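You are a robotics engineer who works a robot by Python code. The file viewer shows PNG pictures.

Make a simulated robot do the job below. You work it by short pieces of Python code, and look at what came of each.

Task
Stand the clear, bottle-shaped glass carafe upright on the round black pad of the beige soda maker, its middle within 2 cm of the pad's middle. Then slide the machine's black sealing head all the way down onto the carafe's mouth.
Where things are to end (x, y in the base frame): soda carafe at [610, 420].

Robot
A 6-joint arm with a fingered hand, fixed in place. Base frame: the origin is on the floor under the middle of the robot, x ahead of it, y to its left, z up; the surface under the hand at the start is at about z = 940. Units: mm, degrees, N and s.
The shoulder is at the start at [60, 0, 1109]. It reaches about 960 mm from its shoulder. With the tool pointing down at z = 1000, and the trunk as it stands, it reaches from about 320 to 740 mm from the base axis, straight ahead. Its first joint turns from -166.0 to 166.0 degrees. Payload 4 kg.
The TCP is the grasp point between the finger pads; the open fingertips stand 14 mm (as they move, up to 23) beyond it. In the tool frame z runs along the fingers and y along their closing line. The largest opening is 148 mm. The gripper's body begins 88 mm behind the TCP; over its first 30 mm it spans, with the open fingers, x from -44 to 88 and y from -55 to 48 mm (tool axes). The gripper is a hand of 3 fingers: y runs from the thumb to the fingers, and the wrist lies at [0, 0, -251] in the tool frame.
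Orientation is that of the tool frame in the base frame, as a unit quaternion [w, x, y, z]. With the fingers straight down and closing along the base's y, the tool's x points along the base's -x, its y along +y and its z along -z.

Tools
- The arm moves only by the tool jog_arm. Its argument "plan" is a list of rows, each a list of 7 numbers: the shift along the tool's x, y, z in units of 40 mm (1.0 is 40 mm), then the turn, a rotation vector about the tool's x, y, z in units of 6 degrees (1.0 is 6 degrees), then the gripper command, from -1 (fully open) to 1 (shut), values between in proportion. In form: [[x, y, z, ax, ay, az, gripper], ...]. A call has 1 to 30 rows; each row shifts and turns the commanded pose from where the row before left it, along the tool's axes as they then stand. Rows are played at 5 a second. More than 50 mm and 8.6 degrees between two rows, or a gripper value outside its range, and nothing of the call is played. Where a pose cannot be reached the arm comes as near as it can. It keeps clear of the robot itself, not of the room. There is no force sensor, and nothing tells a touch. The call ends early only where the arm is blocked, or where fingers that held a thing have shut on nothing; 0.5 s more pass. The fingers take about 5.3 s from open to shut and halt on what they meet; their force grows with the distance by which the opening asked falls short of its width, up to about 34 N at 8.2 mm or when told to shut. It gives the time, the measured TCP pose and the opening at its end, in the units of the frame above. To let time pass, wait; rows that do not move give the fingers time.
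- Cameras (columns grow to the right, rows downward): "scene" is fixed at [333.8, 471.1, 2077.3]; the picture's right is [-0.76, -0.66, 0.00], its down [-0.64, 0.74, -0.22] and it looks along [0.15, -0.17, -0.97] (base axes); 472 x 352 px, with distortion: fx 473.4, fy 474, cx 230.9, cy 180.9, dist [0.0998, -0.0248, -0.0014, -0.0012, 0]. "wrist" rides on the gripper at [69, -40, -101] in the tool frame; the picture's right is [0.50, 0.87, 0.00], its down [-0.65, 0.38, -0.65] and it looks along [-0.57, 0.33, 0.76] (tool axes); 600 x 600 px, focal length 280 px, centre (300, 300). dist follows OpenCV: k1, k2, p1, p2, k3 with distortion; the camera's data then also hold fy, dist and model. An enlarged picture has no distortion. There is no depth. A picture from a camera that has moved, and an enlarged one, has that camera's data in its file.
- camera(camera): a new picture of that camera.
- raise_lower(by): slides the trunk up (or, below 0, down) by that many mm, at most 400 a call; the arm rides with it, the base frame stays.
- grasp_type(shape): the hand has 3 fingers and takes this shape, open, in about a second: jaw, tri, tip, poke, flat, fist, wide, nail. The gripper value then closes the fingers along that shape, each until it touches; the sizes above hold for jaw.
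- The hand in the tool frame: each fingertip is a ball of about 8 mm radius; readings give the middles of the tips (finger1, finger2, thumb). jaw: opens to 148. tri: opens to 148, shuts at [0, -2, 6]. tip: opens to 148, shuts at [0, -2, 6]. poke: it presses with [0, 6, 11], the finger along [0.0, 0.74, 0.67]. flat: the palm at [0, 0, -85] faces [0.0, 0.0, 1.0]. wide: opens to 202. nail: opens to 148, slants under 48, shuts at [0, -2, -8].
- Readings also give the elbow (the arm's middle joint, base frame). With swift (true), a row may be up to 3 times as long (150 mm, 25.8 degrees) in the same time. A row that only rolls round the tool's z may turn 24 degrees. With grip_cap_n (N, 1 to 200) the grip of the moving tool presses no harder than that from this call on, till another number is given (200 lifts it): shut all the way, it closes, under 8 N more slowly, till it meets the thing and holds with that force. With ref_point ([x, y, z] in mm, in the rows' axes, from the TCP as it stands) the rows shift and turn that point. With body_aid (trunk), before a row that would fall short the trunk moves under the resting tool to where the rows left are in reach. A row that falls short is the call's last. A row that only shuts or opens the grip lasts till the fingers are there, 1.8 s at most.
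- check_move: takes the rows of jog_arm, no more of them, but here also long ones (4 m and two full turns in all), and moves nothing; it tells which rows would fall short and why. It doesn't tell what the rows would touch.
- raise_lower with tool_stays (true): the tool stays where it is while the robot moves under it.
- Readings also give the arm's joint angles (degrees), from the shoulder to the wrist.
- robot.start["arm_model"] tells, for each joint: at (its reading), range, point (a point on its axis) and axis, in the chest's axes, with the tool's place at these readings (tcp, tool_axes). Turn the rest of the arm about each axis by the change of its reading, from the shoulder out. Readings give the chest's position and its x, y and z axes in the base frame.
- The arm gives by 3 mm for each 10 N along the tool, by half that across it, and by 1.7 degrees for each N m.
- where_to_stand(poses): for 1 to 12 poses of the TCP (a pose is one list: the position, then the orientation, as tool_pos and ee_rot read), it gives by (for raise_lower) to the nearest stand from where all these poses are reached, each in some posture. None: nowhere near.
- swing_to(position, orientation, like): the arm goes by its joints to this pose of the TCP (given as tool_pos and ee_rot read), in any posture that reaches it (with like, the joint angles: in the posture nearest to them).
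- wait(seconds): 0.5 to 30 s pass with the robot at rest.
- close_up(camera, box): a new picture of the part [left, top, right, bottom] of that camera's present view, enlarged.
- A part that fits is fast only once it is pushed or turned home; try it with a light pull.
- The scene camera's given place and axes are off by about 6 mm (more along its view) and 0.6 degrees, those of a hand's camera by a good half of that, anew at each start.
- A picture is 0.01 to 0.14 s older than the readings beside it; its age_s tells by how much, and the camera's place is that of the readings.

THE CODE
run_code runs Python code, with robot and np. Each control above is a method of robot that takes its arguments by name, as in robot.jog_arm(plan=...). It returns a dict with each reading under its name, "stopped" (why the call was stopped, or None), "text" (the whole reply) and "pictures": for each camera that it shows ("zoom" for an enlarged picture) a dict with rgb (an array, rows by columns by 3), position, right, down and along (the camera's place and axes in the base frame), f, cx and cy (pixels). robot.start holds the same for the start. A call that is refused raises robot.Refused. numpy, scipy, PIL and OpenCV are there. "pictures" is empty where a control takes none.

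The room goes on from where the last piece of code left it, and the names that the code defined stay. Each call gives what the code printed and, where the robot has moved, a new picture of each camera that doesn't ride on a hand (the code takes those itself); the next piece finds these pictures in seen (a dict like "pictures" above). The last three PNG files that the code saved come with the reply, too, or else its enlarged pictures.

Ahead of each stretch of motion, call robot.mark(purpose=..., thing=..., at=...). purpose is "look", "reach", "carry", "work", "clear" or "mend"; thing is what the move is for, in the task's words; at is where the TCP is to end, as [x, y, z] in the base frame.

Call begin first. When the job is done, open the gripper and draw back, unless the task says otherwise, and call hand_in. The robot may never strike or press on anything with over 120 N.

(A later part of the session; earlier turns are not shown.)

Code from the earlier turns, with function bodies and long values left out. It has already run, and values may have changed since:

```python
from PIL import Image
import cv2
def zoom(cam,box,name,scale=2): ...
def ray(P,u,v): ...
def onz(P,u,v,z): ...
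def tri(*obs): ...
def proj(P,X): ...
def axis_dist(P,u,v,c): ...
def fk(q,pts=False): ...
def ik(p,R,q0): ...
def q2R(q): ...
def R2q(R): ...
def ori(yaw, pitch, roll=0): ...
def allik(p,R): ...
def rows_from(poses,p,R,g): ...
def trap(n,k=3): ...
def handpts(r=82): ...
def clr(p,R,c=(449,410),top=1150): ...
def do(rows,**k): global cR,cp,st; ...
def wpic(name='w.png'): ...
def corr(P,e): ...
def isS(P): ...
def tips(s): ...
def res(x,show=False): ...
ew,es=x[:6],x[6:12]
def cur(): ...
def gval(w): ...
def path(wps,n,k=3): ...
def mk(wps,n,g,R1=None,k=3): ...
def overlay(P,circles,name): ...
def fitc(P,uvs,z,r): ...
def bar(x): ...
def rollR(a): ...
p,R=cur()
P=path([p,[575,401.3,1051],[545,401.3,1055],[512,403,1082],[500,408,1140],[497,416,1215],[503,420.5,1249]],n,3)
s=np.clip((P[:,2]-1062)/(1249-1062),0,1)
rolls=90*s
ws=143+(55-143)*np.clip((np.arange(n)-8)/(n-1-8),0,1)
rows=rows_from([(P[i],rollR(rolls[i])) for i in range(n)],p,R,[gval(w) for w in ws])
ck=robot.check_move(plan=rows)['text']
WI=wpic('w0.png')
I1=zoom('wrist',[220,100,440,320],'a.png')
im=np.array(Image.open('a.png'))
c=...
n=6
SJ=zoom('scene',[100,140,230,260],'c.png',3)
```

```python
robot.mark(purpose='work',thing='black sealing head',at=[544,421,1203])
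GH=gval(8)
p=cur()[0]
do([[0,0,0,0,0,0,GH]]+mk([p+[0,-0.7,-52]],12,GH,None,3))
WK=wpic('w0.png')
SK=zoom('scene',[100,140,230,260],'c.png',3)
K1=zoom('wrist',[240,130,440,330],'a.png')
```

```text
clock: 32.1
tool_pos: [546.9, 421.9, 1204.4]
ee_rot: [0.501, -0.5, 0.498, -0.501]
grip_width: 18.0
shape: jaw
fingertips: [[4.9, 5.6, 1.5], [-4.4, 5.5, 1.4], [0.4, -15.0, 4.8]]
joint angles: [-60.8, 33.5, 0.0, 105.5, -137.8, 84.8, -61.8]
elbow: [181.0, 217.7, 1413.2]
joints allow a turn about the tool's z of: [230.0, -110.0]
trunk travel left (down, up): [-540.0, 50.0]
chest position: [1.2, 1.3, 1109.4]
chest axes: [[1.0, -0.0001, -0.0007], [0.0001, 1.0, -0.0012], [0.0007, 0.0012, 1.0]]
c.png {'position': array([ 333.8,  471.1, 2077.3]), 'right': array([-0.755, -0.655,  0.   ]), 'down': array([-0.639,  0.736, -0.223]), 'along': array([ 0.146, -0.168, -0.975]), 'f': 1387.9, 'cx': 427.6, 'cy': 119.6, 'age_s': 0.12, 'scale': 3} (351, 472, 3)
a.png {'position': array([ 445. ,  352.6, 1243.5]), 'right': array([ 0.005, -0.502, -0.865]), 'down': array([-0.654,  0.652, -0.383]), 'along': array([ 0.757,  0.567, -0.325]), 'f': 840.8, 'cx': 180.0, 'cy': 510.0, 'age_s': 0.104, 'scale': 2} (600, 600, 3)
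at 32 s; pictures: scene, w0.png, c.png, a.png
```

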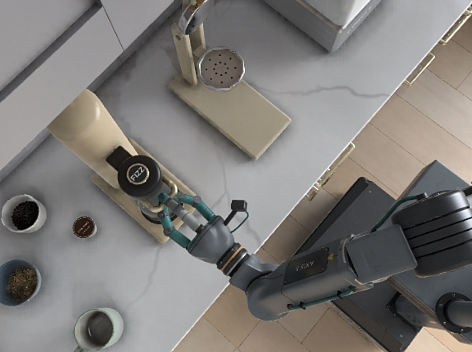

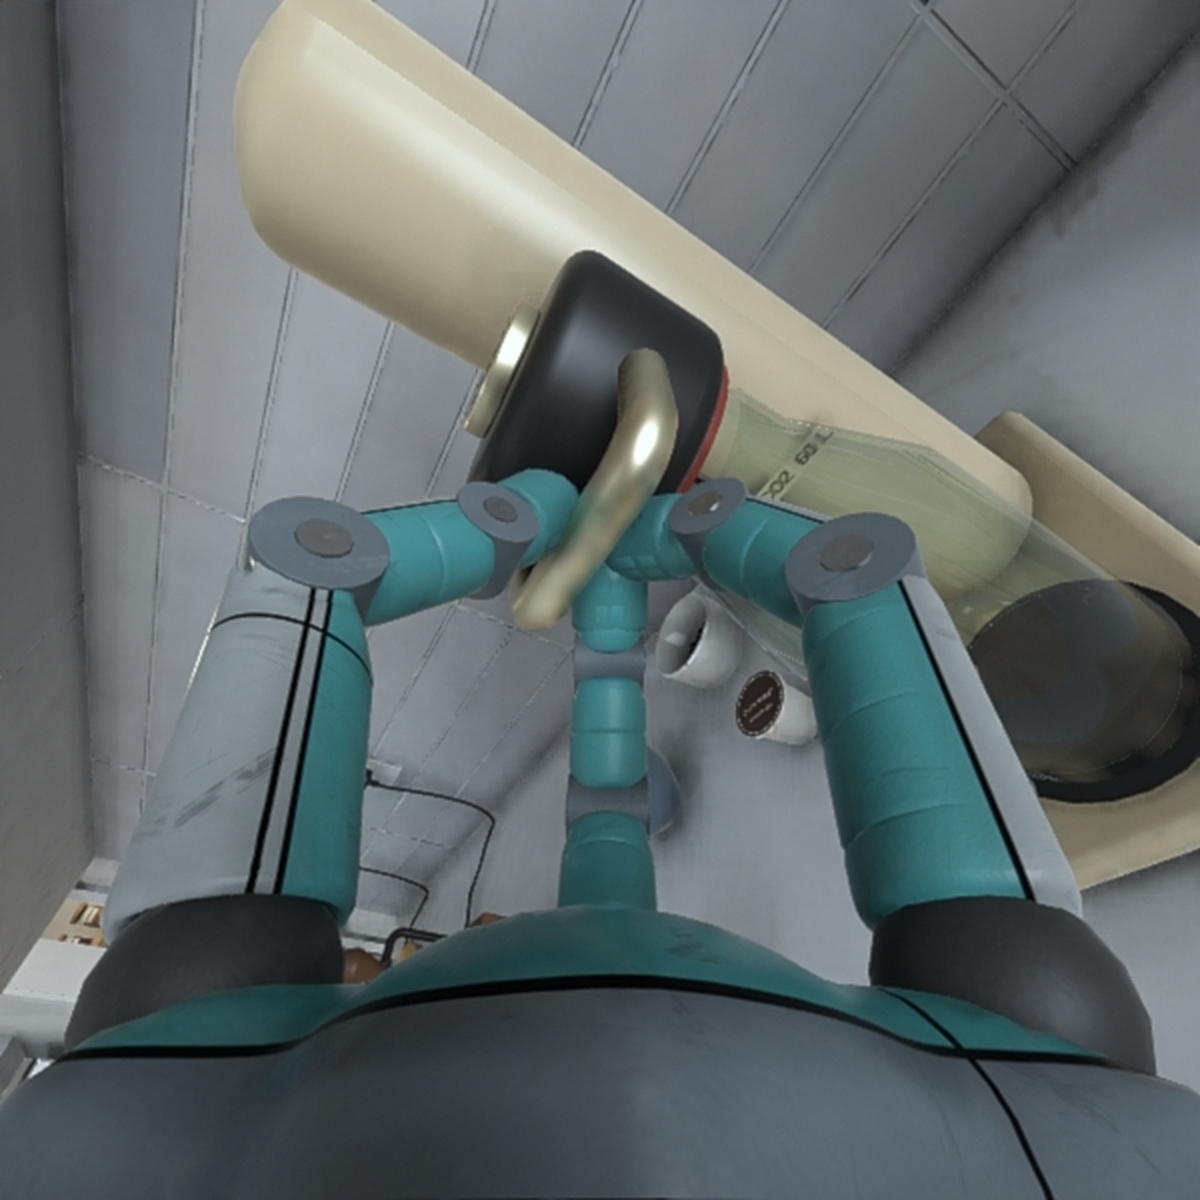

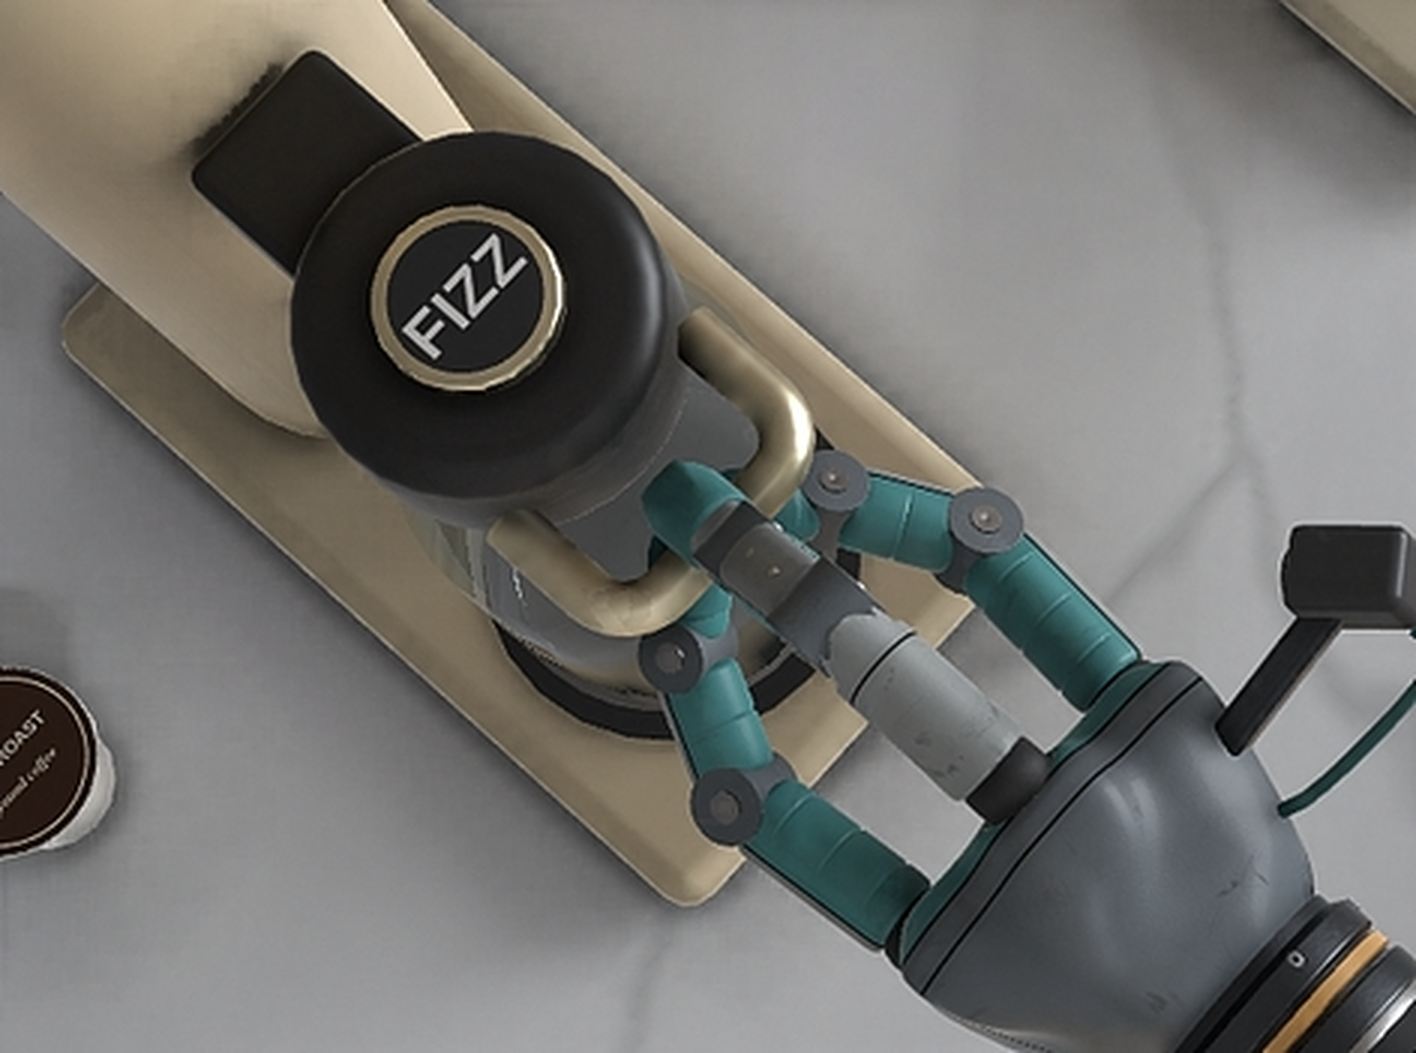

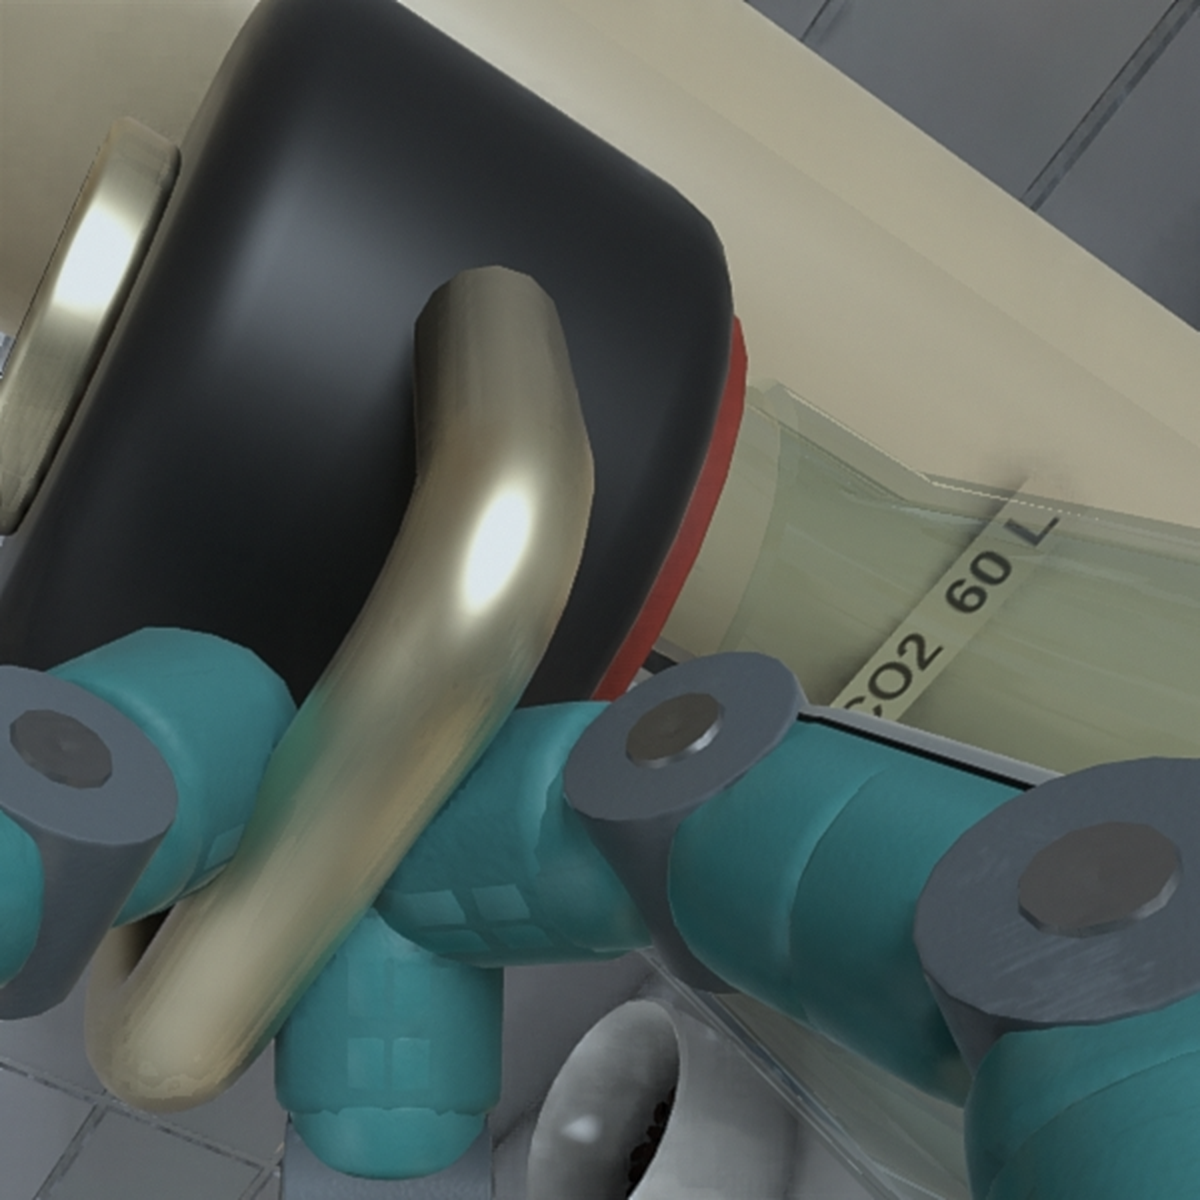

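```python
def fizz(P):
    g=cv2.cvtColor(P['rgb'],cv2.COLOR_RGB2GRAY).astype(float)
    c=corr(P,es);uv=proj(c,[610.6,420.8,1292.6 if P is SJ else 1239])[0]/3
    yy,xx=np.mgrid[:g.shape[0],:g.shape[1]]
    m=(g<75).astype(np.uint8);n_,lab=cv2.connectedComponents(m,connectivity=4)
    near=(np.hypot(xx-uv[0],yy-uv[1])<22)&(m>0);l=np.bincount(lab[near]).argmax()
    pts=np.argwhere(lab==l)[:,::-1].astype(np.float32);h=cv2.convexHull(pts);M=cv2.moments(h)
    u,v=(M['m10']/M['m00']+.5)*3-.5,(M['m01']/M['m00']+.5)*3-.5
    return round(u,1),round(v,1),M['m00'],axis_dist(c,u,v,np.array([610.6,420.8]))
print(fizz(SJ),fizz(SK))
robot.mark(purpose='work',thing='black sealing head',at=[545,421,1196])
p=cur()[0]
do(mk([p+[0.7,0,-9]],5,GH,None,2))
WL=wpic('w0.png')
SL=zoom('scene',[100,140,230,260],'c.png',3)
L1=zoom('wrist',[240,130,440,330],'a.png')
print(fizz(SL))
```

```text
(414.1, 234.3, 2314.0, (np.float64(0.1), np.float64(1293.6))) (464.6, 296.0, 2054.5, (np.float64(-0.1), np.float64(1244.9)))
clock: 33.3
tool_pos: [548.1, 420.7, 1196.7]
ee_rot: [0.502, -0.5, 0.497, -0.501]
grip_width: 17.3
shape: jaw
fingertips: [[4.9, 5.6, 1.5], [-4.9, 4.8, 0.6], [0.2, -13.4, 3.7]]
joint angles: [-60.6, 34.4, 0.0, 106.0, -138.7, 85.4, -60.6]
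elbow: [184.2, 220.6, 1413.7]
joints allow a turn about the tool's z of: [230.0, -110.0]
trunk travel left (down, up): [-540.0, 50.0]
chest position: [0.8, 1.5, 1109.5]
chest axes: [[1.0, 0.0, -0.0004], [0.0, 1.0, -0.0013], [0.0004, 0.0013, 1.0]]
c.png {'position': array([ 333.8,  471.1, 2077.3]), 'right': array([-0.755, -0.655,  0.   ]), 'down': array([-0.639,  0.736, -0.223]), 'along': array([ 0.146, -0.168, -0.975]), 'f': 1387.9, 'cx': 427.6, 'cy': 119.6, 'age_s': 0.102, 'scale': 3} (351, 472, 3)
a.png {'position': array([ 446.6,  352.8, 1235.4]), 'right': array([ 0.008, -0.503, -0.864]), 'down': array([-0.654,  0.651, -0.385]), 'along': array([ 0.756,  0.569, -0.324]), 'f': 840.8, 'cx': 180.0, 'cy': 510.0, 'age_s': 0.12, 'scale': 2} (600, 600, 3)
(473.6, 307.3, 2027.5, (np.float64(-0.1), np.float64(1235.5)))
at 33 s; pictures: scene, w0.png, c.png, a.png
```

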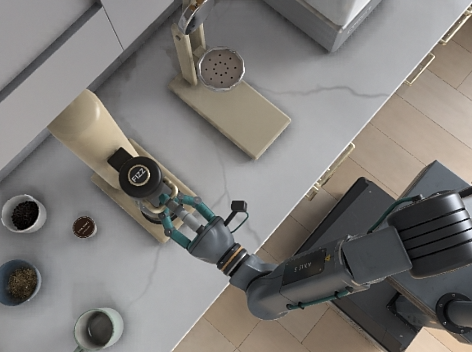

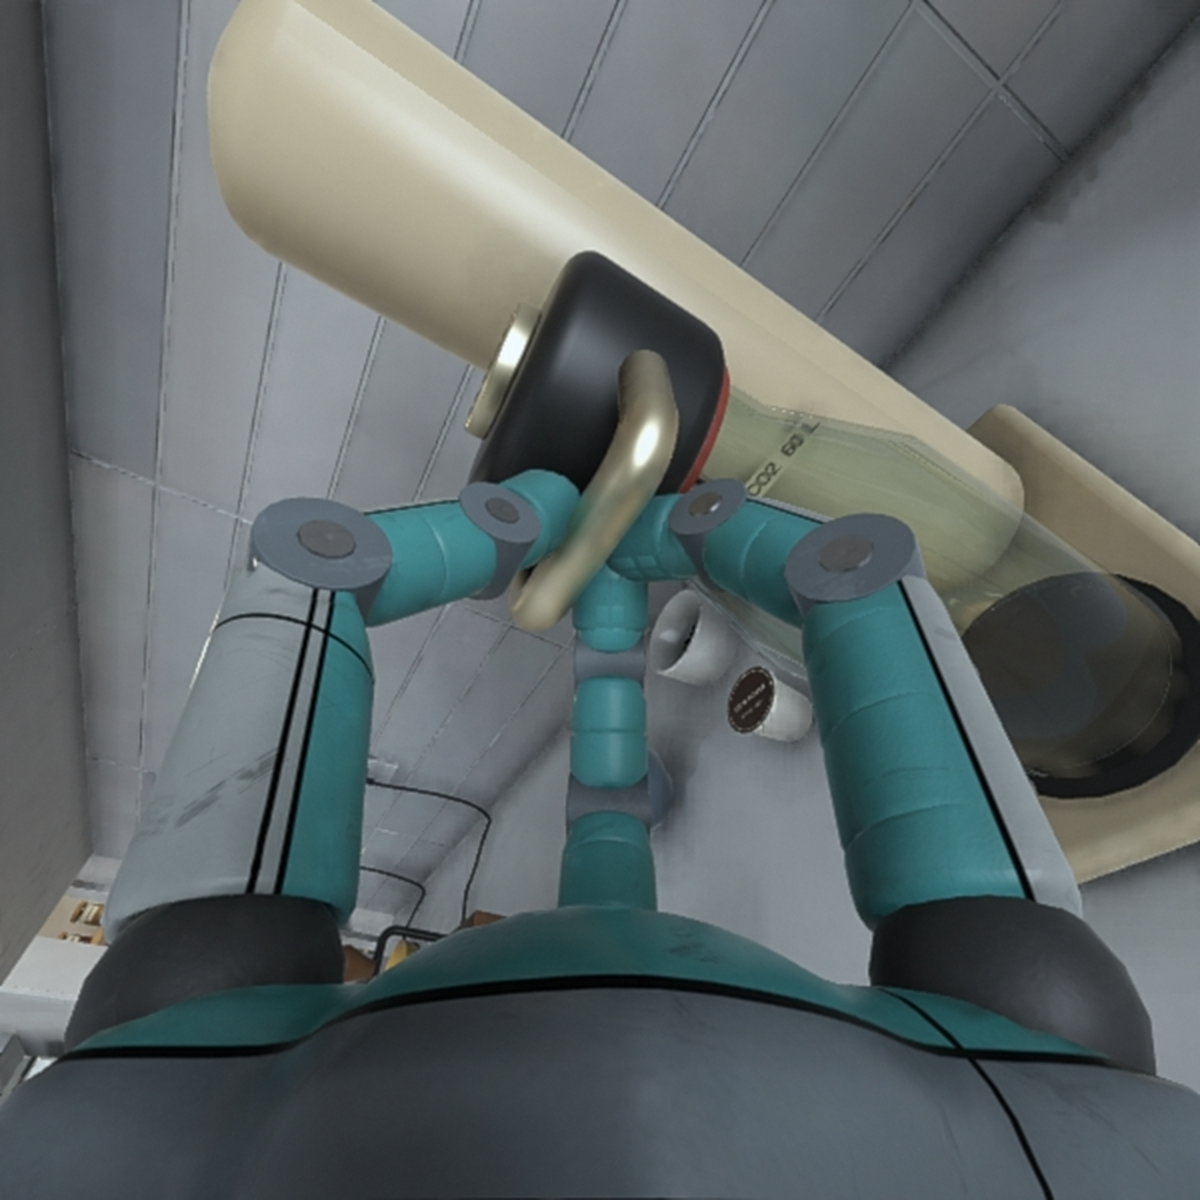

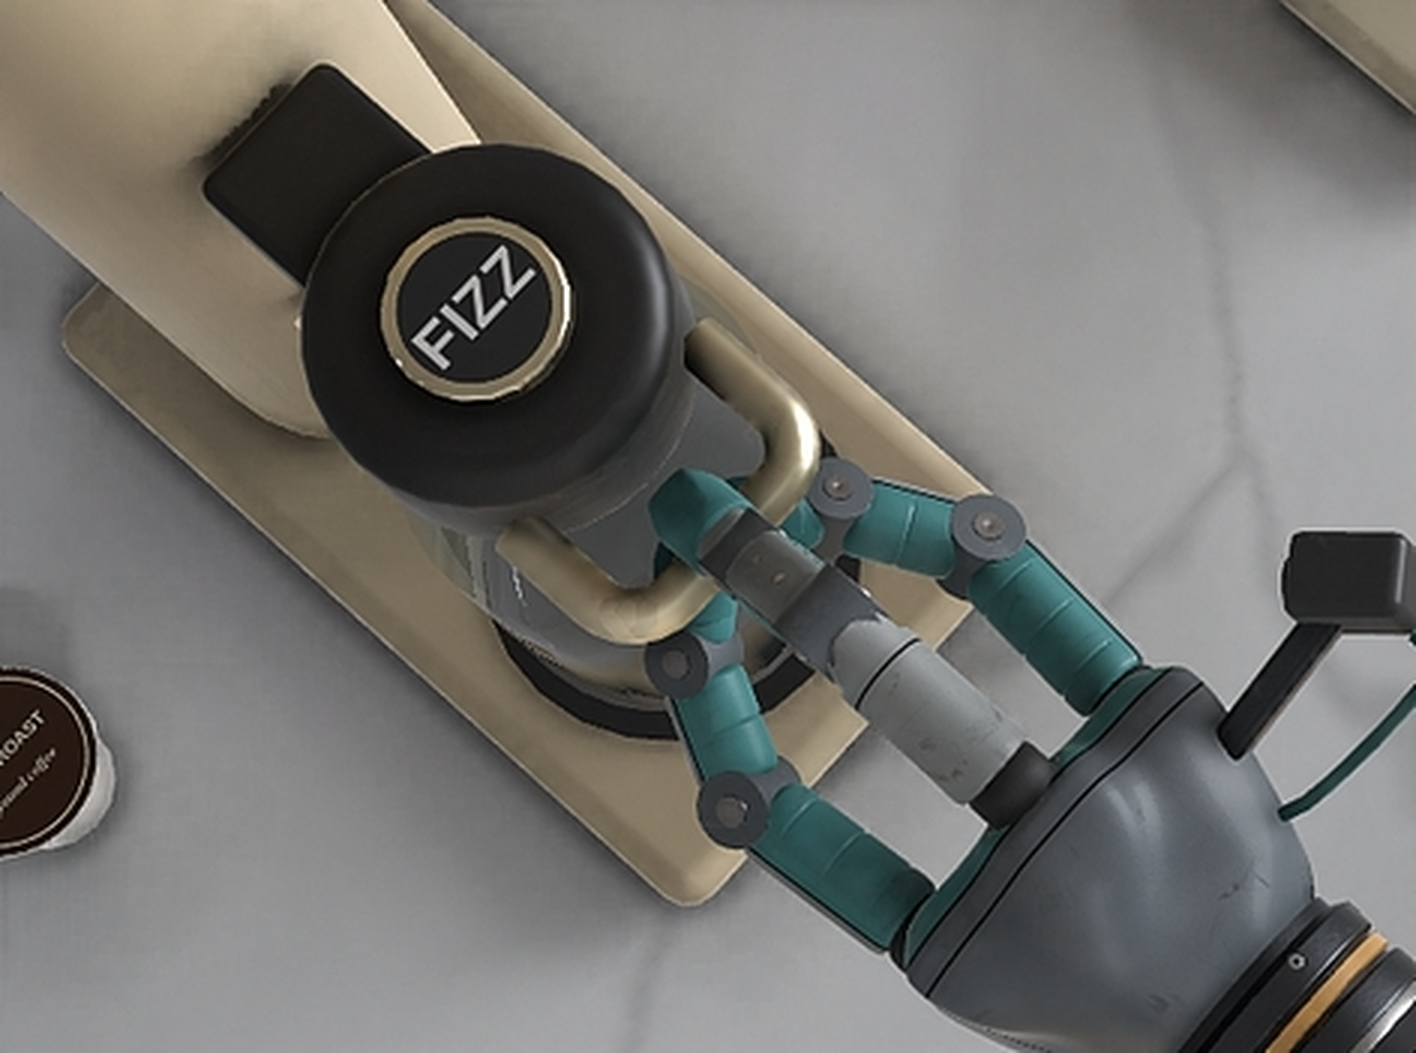

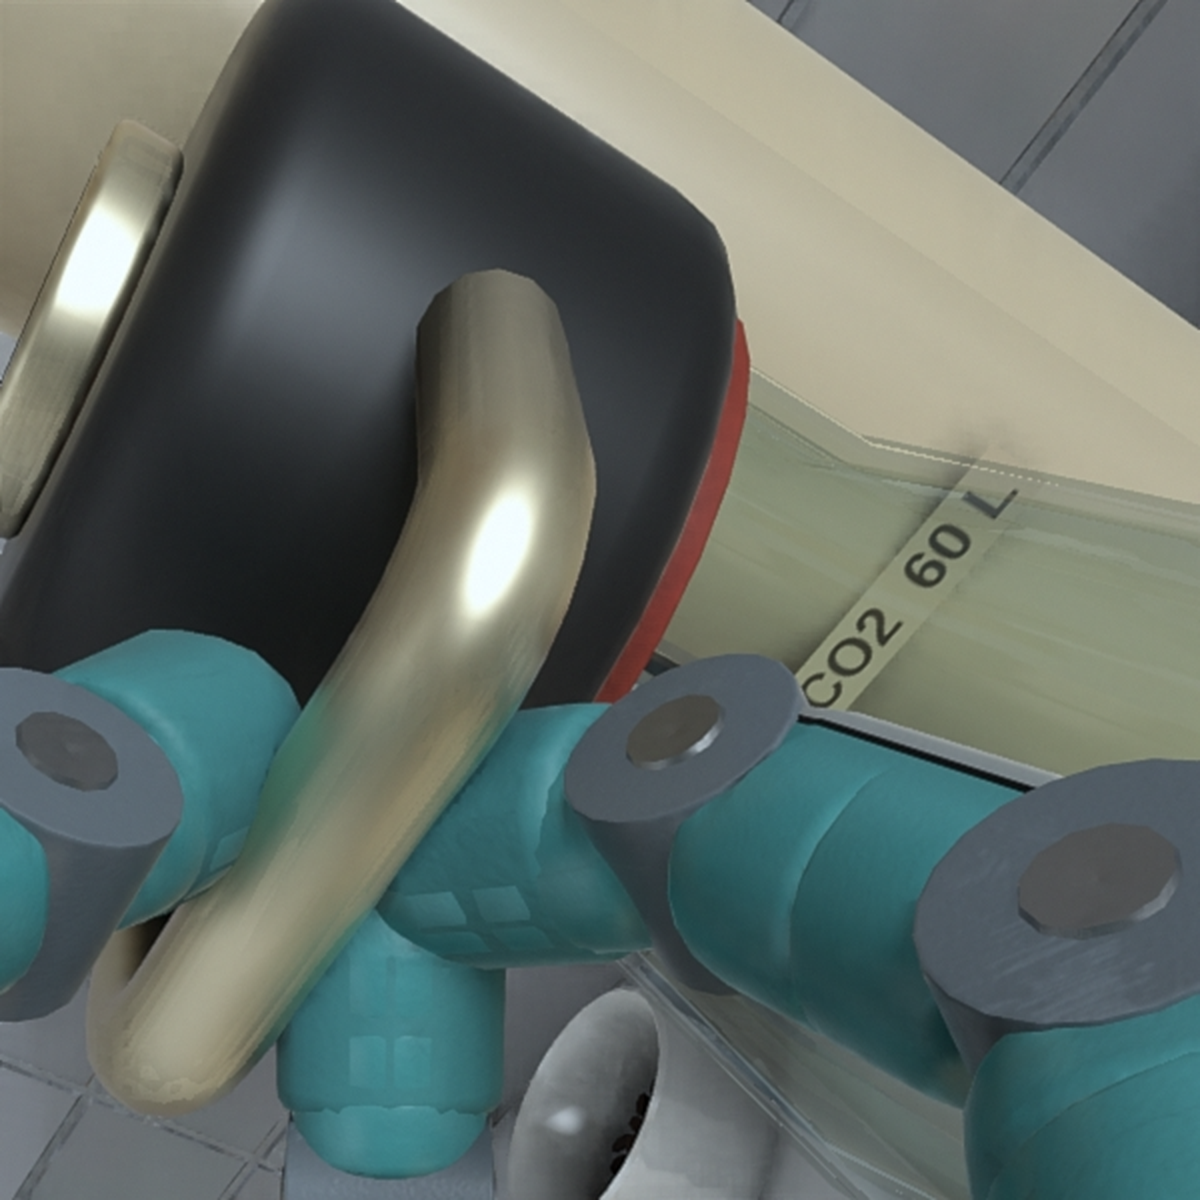

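```python
robot.mark(purpose='work',thing='black sealing head',at=[547,421,1192])
p=cur()[0]
do(mk([p+[0,0,-5]],3,GH,None,1))
SM=zoom('scene',[100,140,230,260],'c.png',3)
M1=zoom('wrist',[240,130,440,330],'a.png')
print(fizz(SM))
```

```text
clock: 34.3
tool_pos: [547.3, 421.3, 1192.8]
ee_rot: [0.503, -0.5, 0.496, -0.501]
grip_width: 17.3
shape: jaw
fingertips: [[5.7, 2.0, 0.0], [-6.2, 2.0, 1.8], [0.0, -15.4, 5.4]]
joint angles: [-60.6, 34.8, 0.0, 106.0, -138.9, 85.6, -60.2]
elbow: [184.7, 219.0, 1409.2]
joints allow a turn about the tool's z of: [230.0, -110.0]
trunk travel left (down, up): [-540.0, 50.0]
chest position: [-0.8, 1.2, 1108.3]
chest axes: [[1.0, 0.0, -0.0001], [0.0, 1.0, -0.001], [0.0001, 0.001, 1.0]]
c.png {'position': array([ 333.8,  471.1, 2077.3]), 'right': array([-0.755, -0.655,  0.   ]), 'down': array([-0.639,  0.736, -0.223]), 'along': array([ 0.146, -0.168, -0.975]), 'f': 1387.9, 'cx': 427.6, 'cy': 119.6, 'age_s': 0.101, 'scale': 3} (351, 472, 3)
a.png {'position': array([ 446.6,  352.5, 1232.7]), 'right': array([ 0.008, -0.501, -0.865]), 'down': array([-0.655,  0.651, -0.383]), 'along': array([ 0.755,  0.57 , -0.323]), 'f': 840.8, 'cx': 180.0, 'cy': 510.0, 'age_s': 0.118, 'scale': 2} (600, 600, 3)
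(473.6, 307.3, 2027.0, (np.float64(-0.1), np.float64(1235.5)))
at 34 s; pictures: scene, c.png, a.png
```

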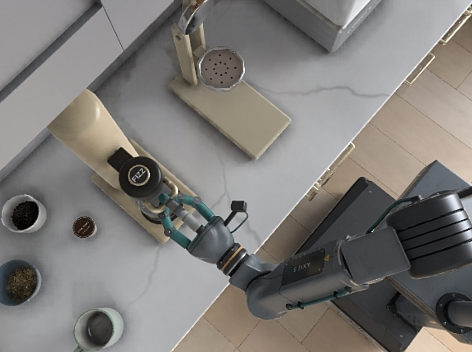

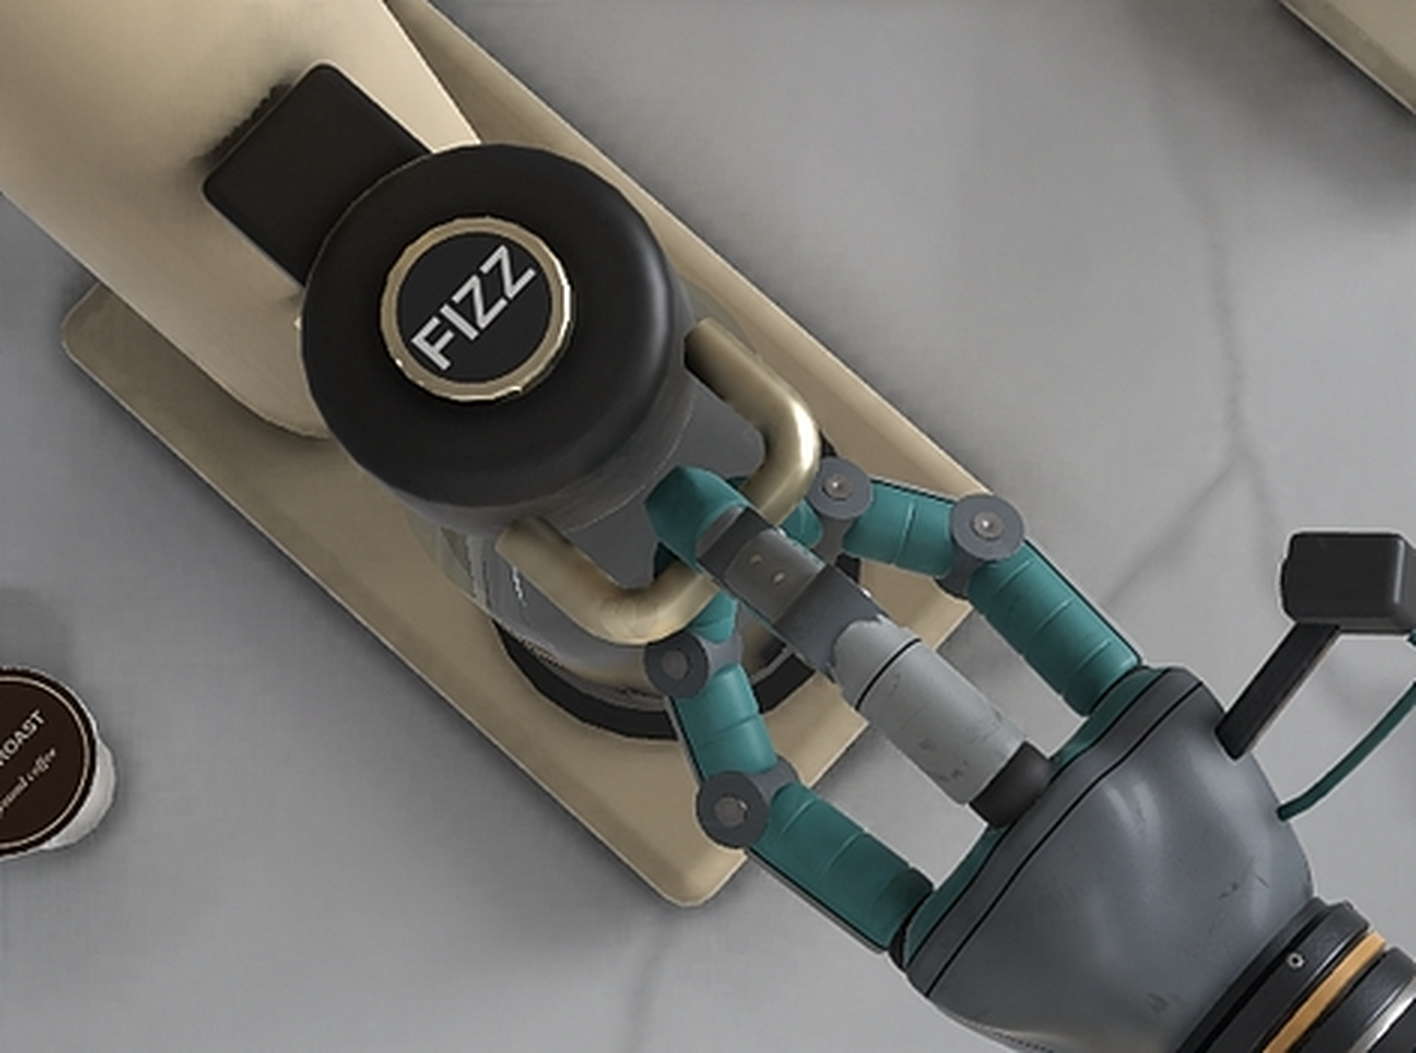

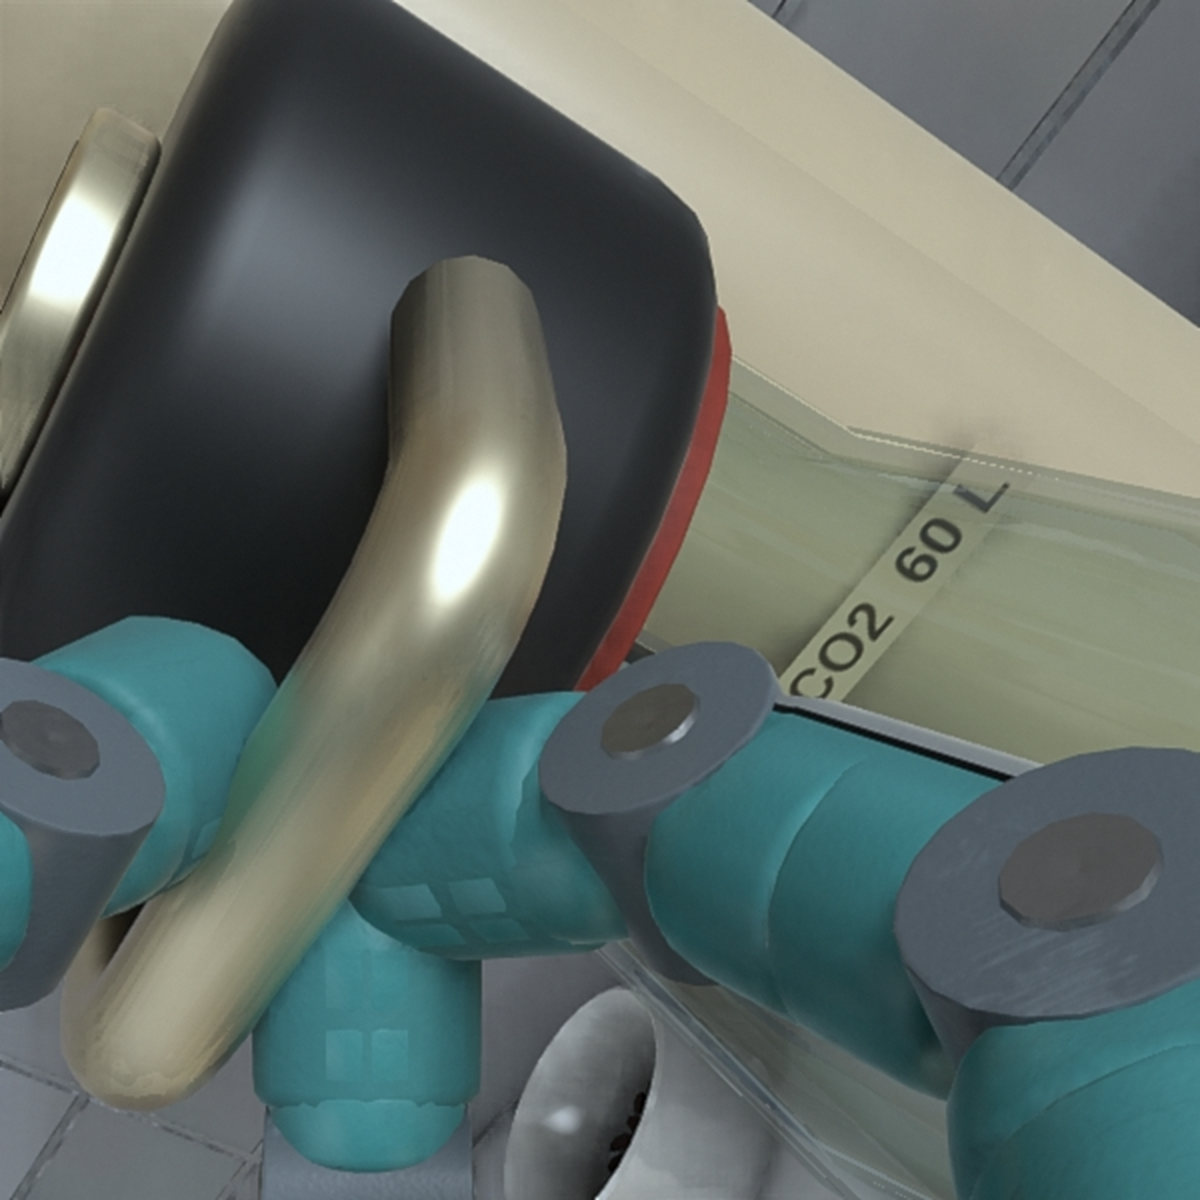

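```python
p=cur()[0]
robot.mark(purpose='clear',thing='black sealing head',at=[425,421,1200])
n=10
rows=[[0,0,0,0,0,0,gval(50)]]+mk([p+[-40,0,1.5],[425,421,1200]],n,[gval(w) for w in np.linspace(60,148,n)],None,3)
ck=robot.check_move(plan=rows)['text'];print(ck);assert 'every row' in ck
do(rows)
WN=wpic('w0.png')
SN=zoom('scene',[100,140,230,260],'c.png',3)
N1=zoom('wrist',[200,70,400,270],'a.png')
print(fizz(SN))
```

```text
every row is in reach
fingertips at the last pose, as now bent (base frame): [[422.0, 416.0, 1194.0], [423.0, 426.0, 1194.0], [427.0, 421.0, 1212.0]]
clock: 37.7
tool_pos: [420.8, 420.8, 1195.7]
ee_rot: [-0.501, 0.502, -0.496, 0.501]
grip_width: 147.8
shape: jaw
fingertips: [[71.0, 40.9, 6.0], [-71.5, 41.1, 5.8], [0.2, -81.8, 5.7]]
joint angles: [-75.2, 29.5, 0.0, 116.1, -132.6, 98.1, -63.6]
elbow: [117.0, 215.9, 1432.4]
joints allow a turn about the tool's z of: [230.0, -100.0]
trunk travel left (down, up): [-540.0, 50.0]
chest position: [-1.1, 1.6, 1108.2]
chest axes: [[1.0, 0.0, 0.0002], [0.0, 1.0, -0.0014], [-0.0002, 0.0014, 1.0]]
c.png {'position': array([ 333.8,  471.1, 2077.3]), 'right': array([-0.755, -0.655,  0.   ]), 'down': array([-0.639,  0.736, -0.223]), 'along': array([ 0.146, -0.168, -0.975]), 'f': 1387.9, 'cx': 427.6, 'cy': 119.6, 'age_s': 0.113, 'scale': 3} (351, 472, 3)
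a.png {'position': array([ 320.6,  352.9, 1235.5]), 'right': array([ 0.004, -0.503, -0.864]), 'down': array([-0.655,  0.652, -0.383]), 'along': array([ 0.756,  0.568, -0.327]), 'f': 840.8, 'cx': 300.0, 'cy': 690.0, 'age_s': 0.098, 'scale': 2} (600, 600, 3)
(473.6, 307.2, 2020.5, (np.float64(-0.1), np.float64(1235.6)))
at 38 s; pictures: scene, w0.png, c.png, a.png
```

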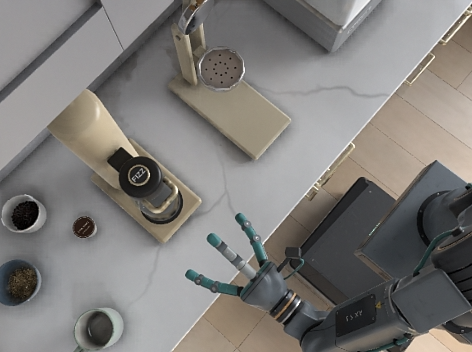

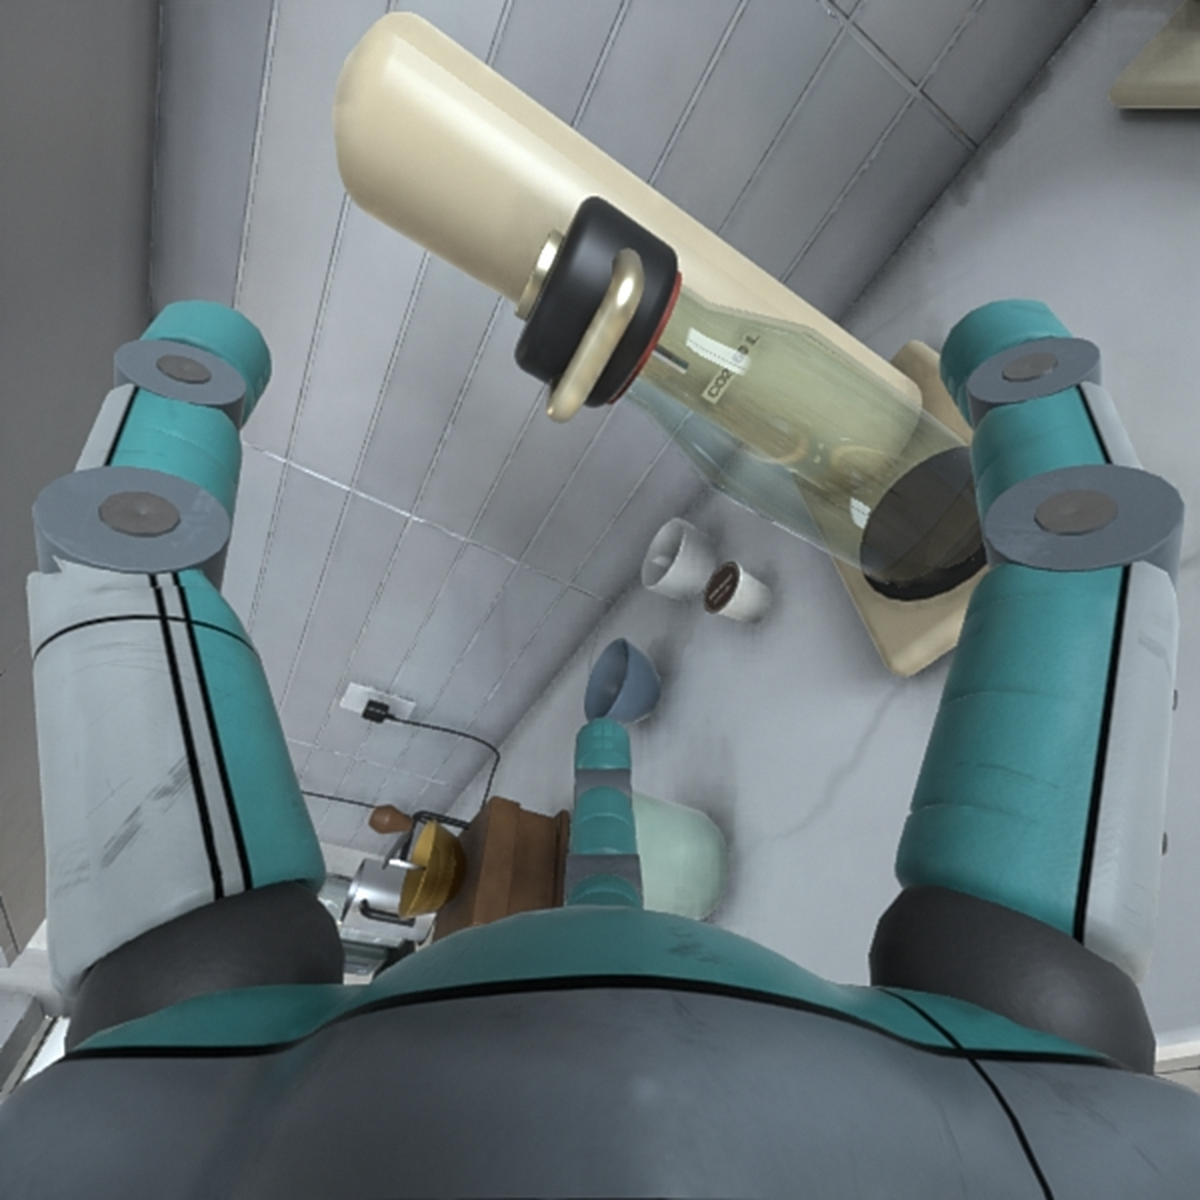

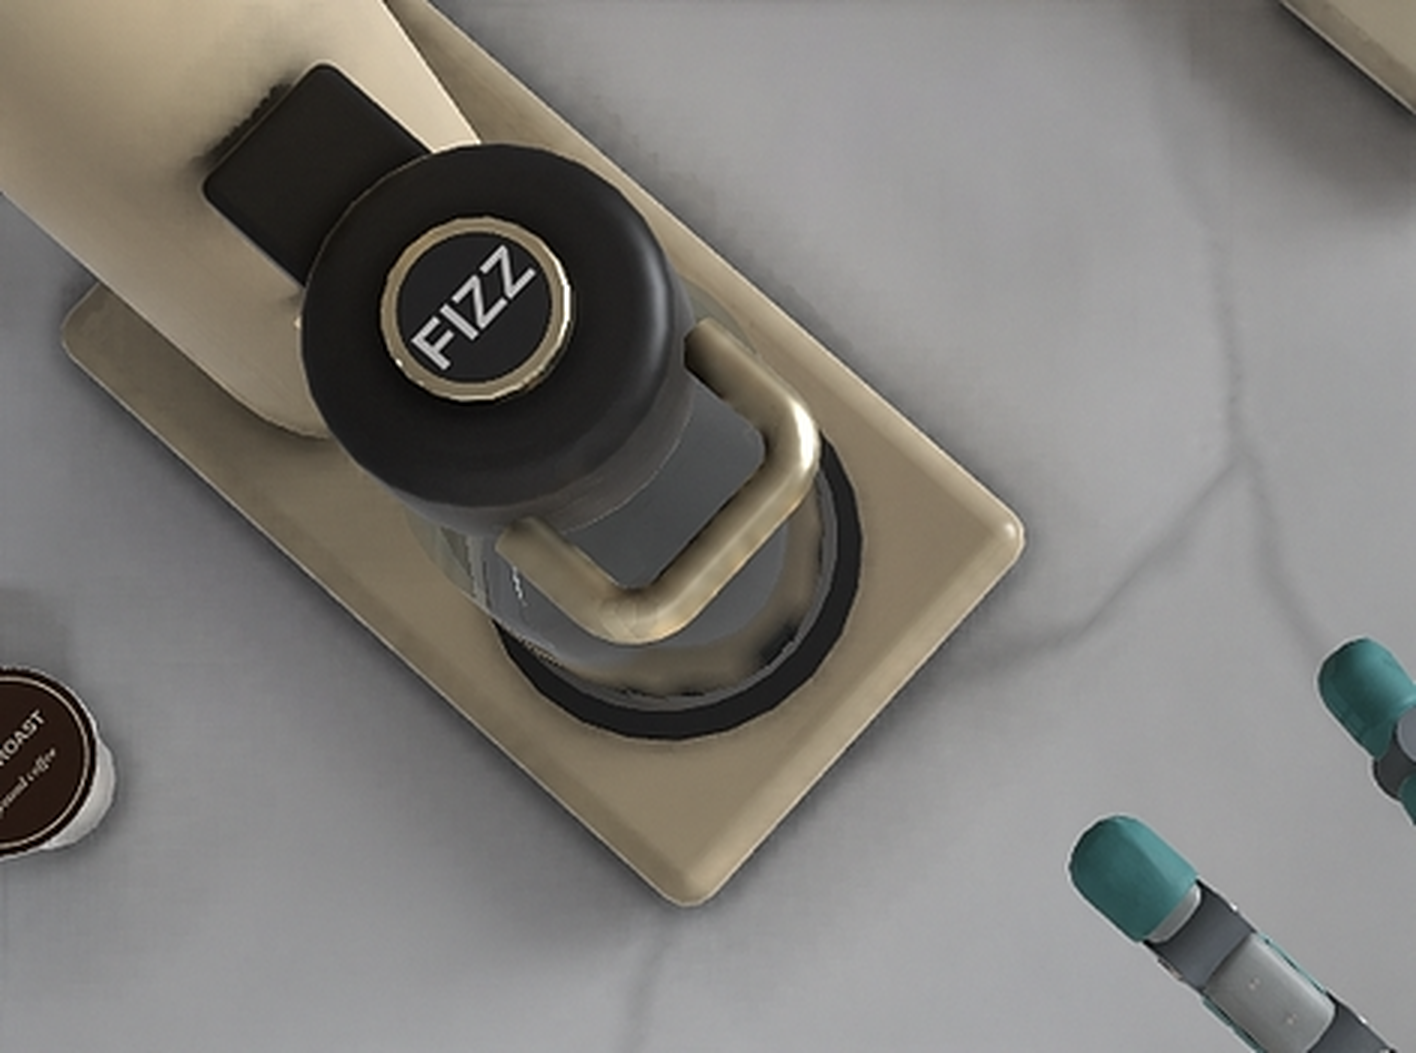

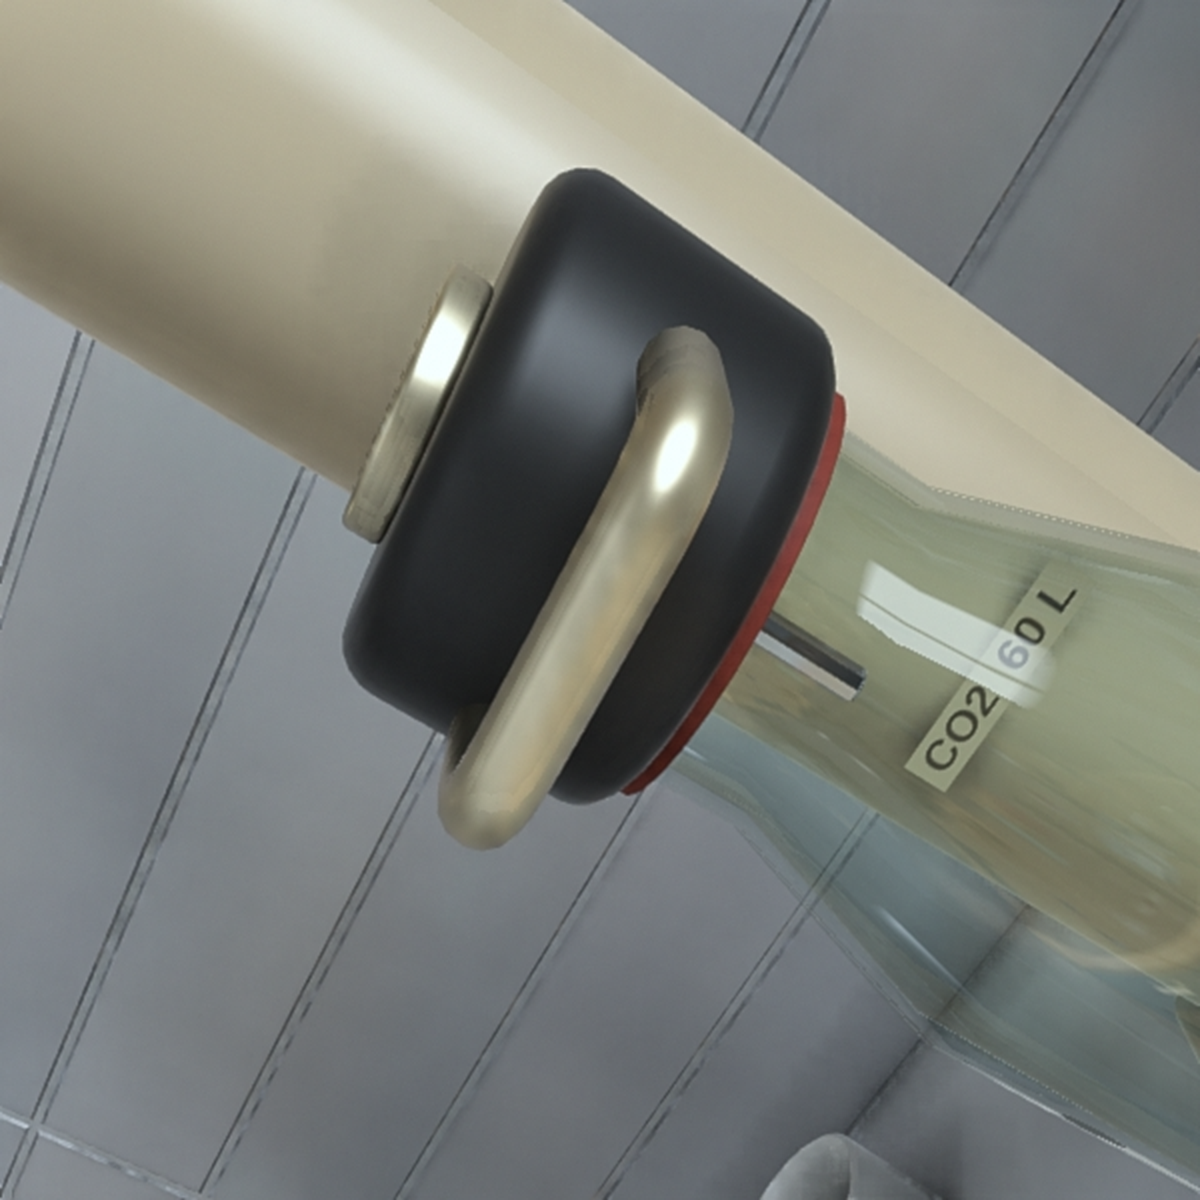

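```python
A=np.array([611,420.5])
c=corr(N1,ew)
print('now gasket',axis_dist(c,845,402,A),axis_dist(c,633,795,A),'neck base',axis_dist(c,930,487,A),axis_dist(c,746,836,A))
c=corr(K1,ew)
print('before: rim',axis_dist(c,778,384,A),'neck base',axis_dist(c,932,476,A),'gasket',axis_dist(c,741,320,A))
c=corr(SN,es)
print(fitc(c,[(862,550),(675,740),(805,688),(545,692)],965,52),fitc(c,[(834,545),(670,711),(787,662),(555,663)],966,45))
```

```text
now gasket (np.float64(-32.1), np.float64(1174.0)) (np.float64(34.4), np.float64(1173.9)) neck base (np.float64(-29.1), np.float64(1155.4)) (np.float64(31.0), np.float64(1152.9))
before: rim (np.float64(-30.7), np.float64(1174.2)) neck base (np.float64(-31.2), np.float64(1153.8)) gasket (np.float64(-33.8), np.float64(1181.5))
(array([610.563, 419.628]), array([-0.9,  0. ,  0.7, -0.7])) (array([611.657, 419.277]), array([-0.9,  0.3,  0.4, -0.8]))
at 38 s; pictures: none, as the robot has not moved
```

Request:
hand_in()

```text
Handed in.
```

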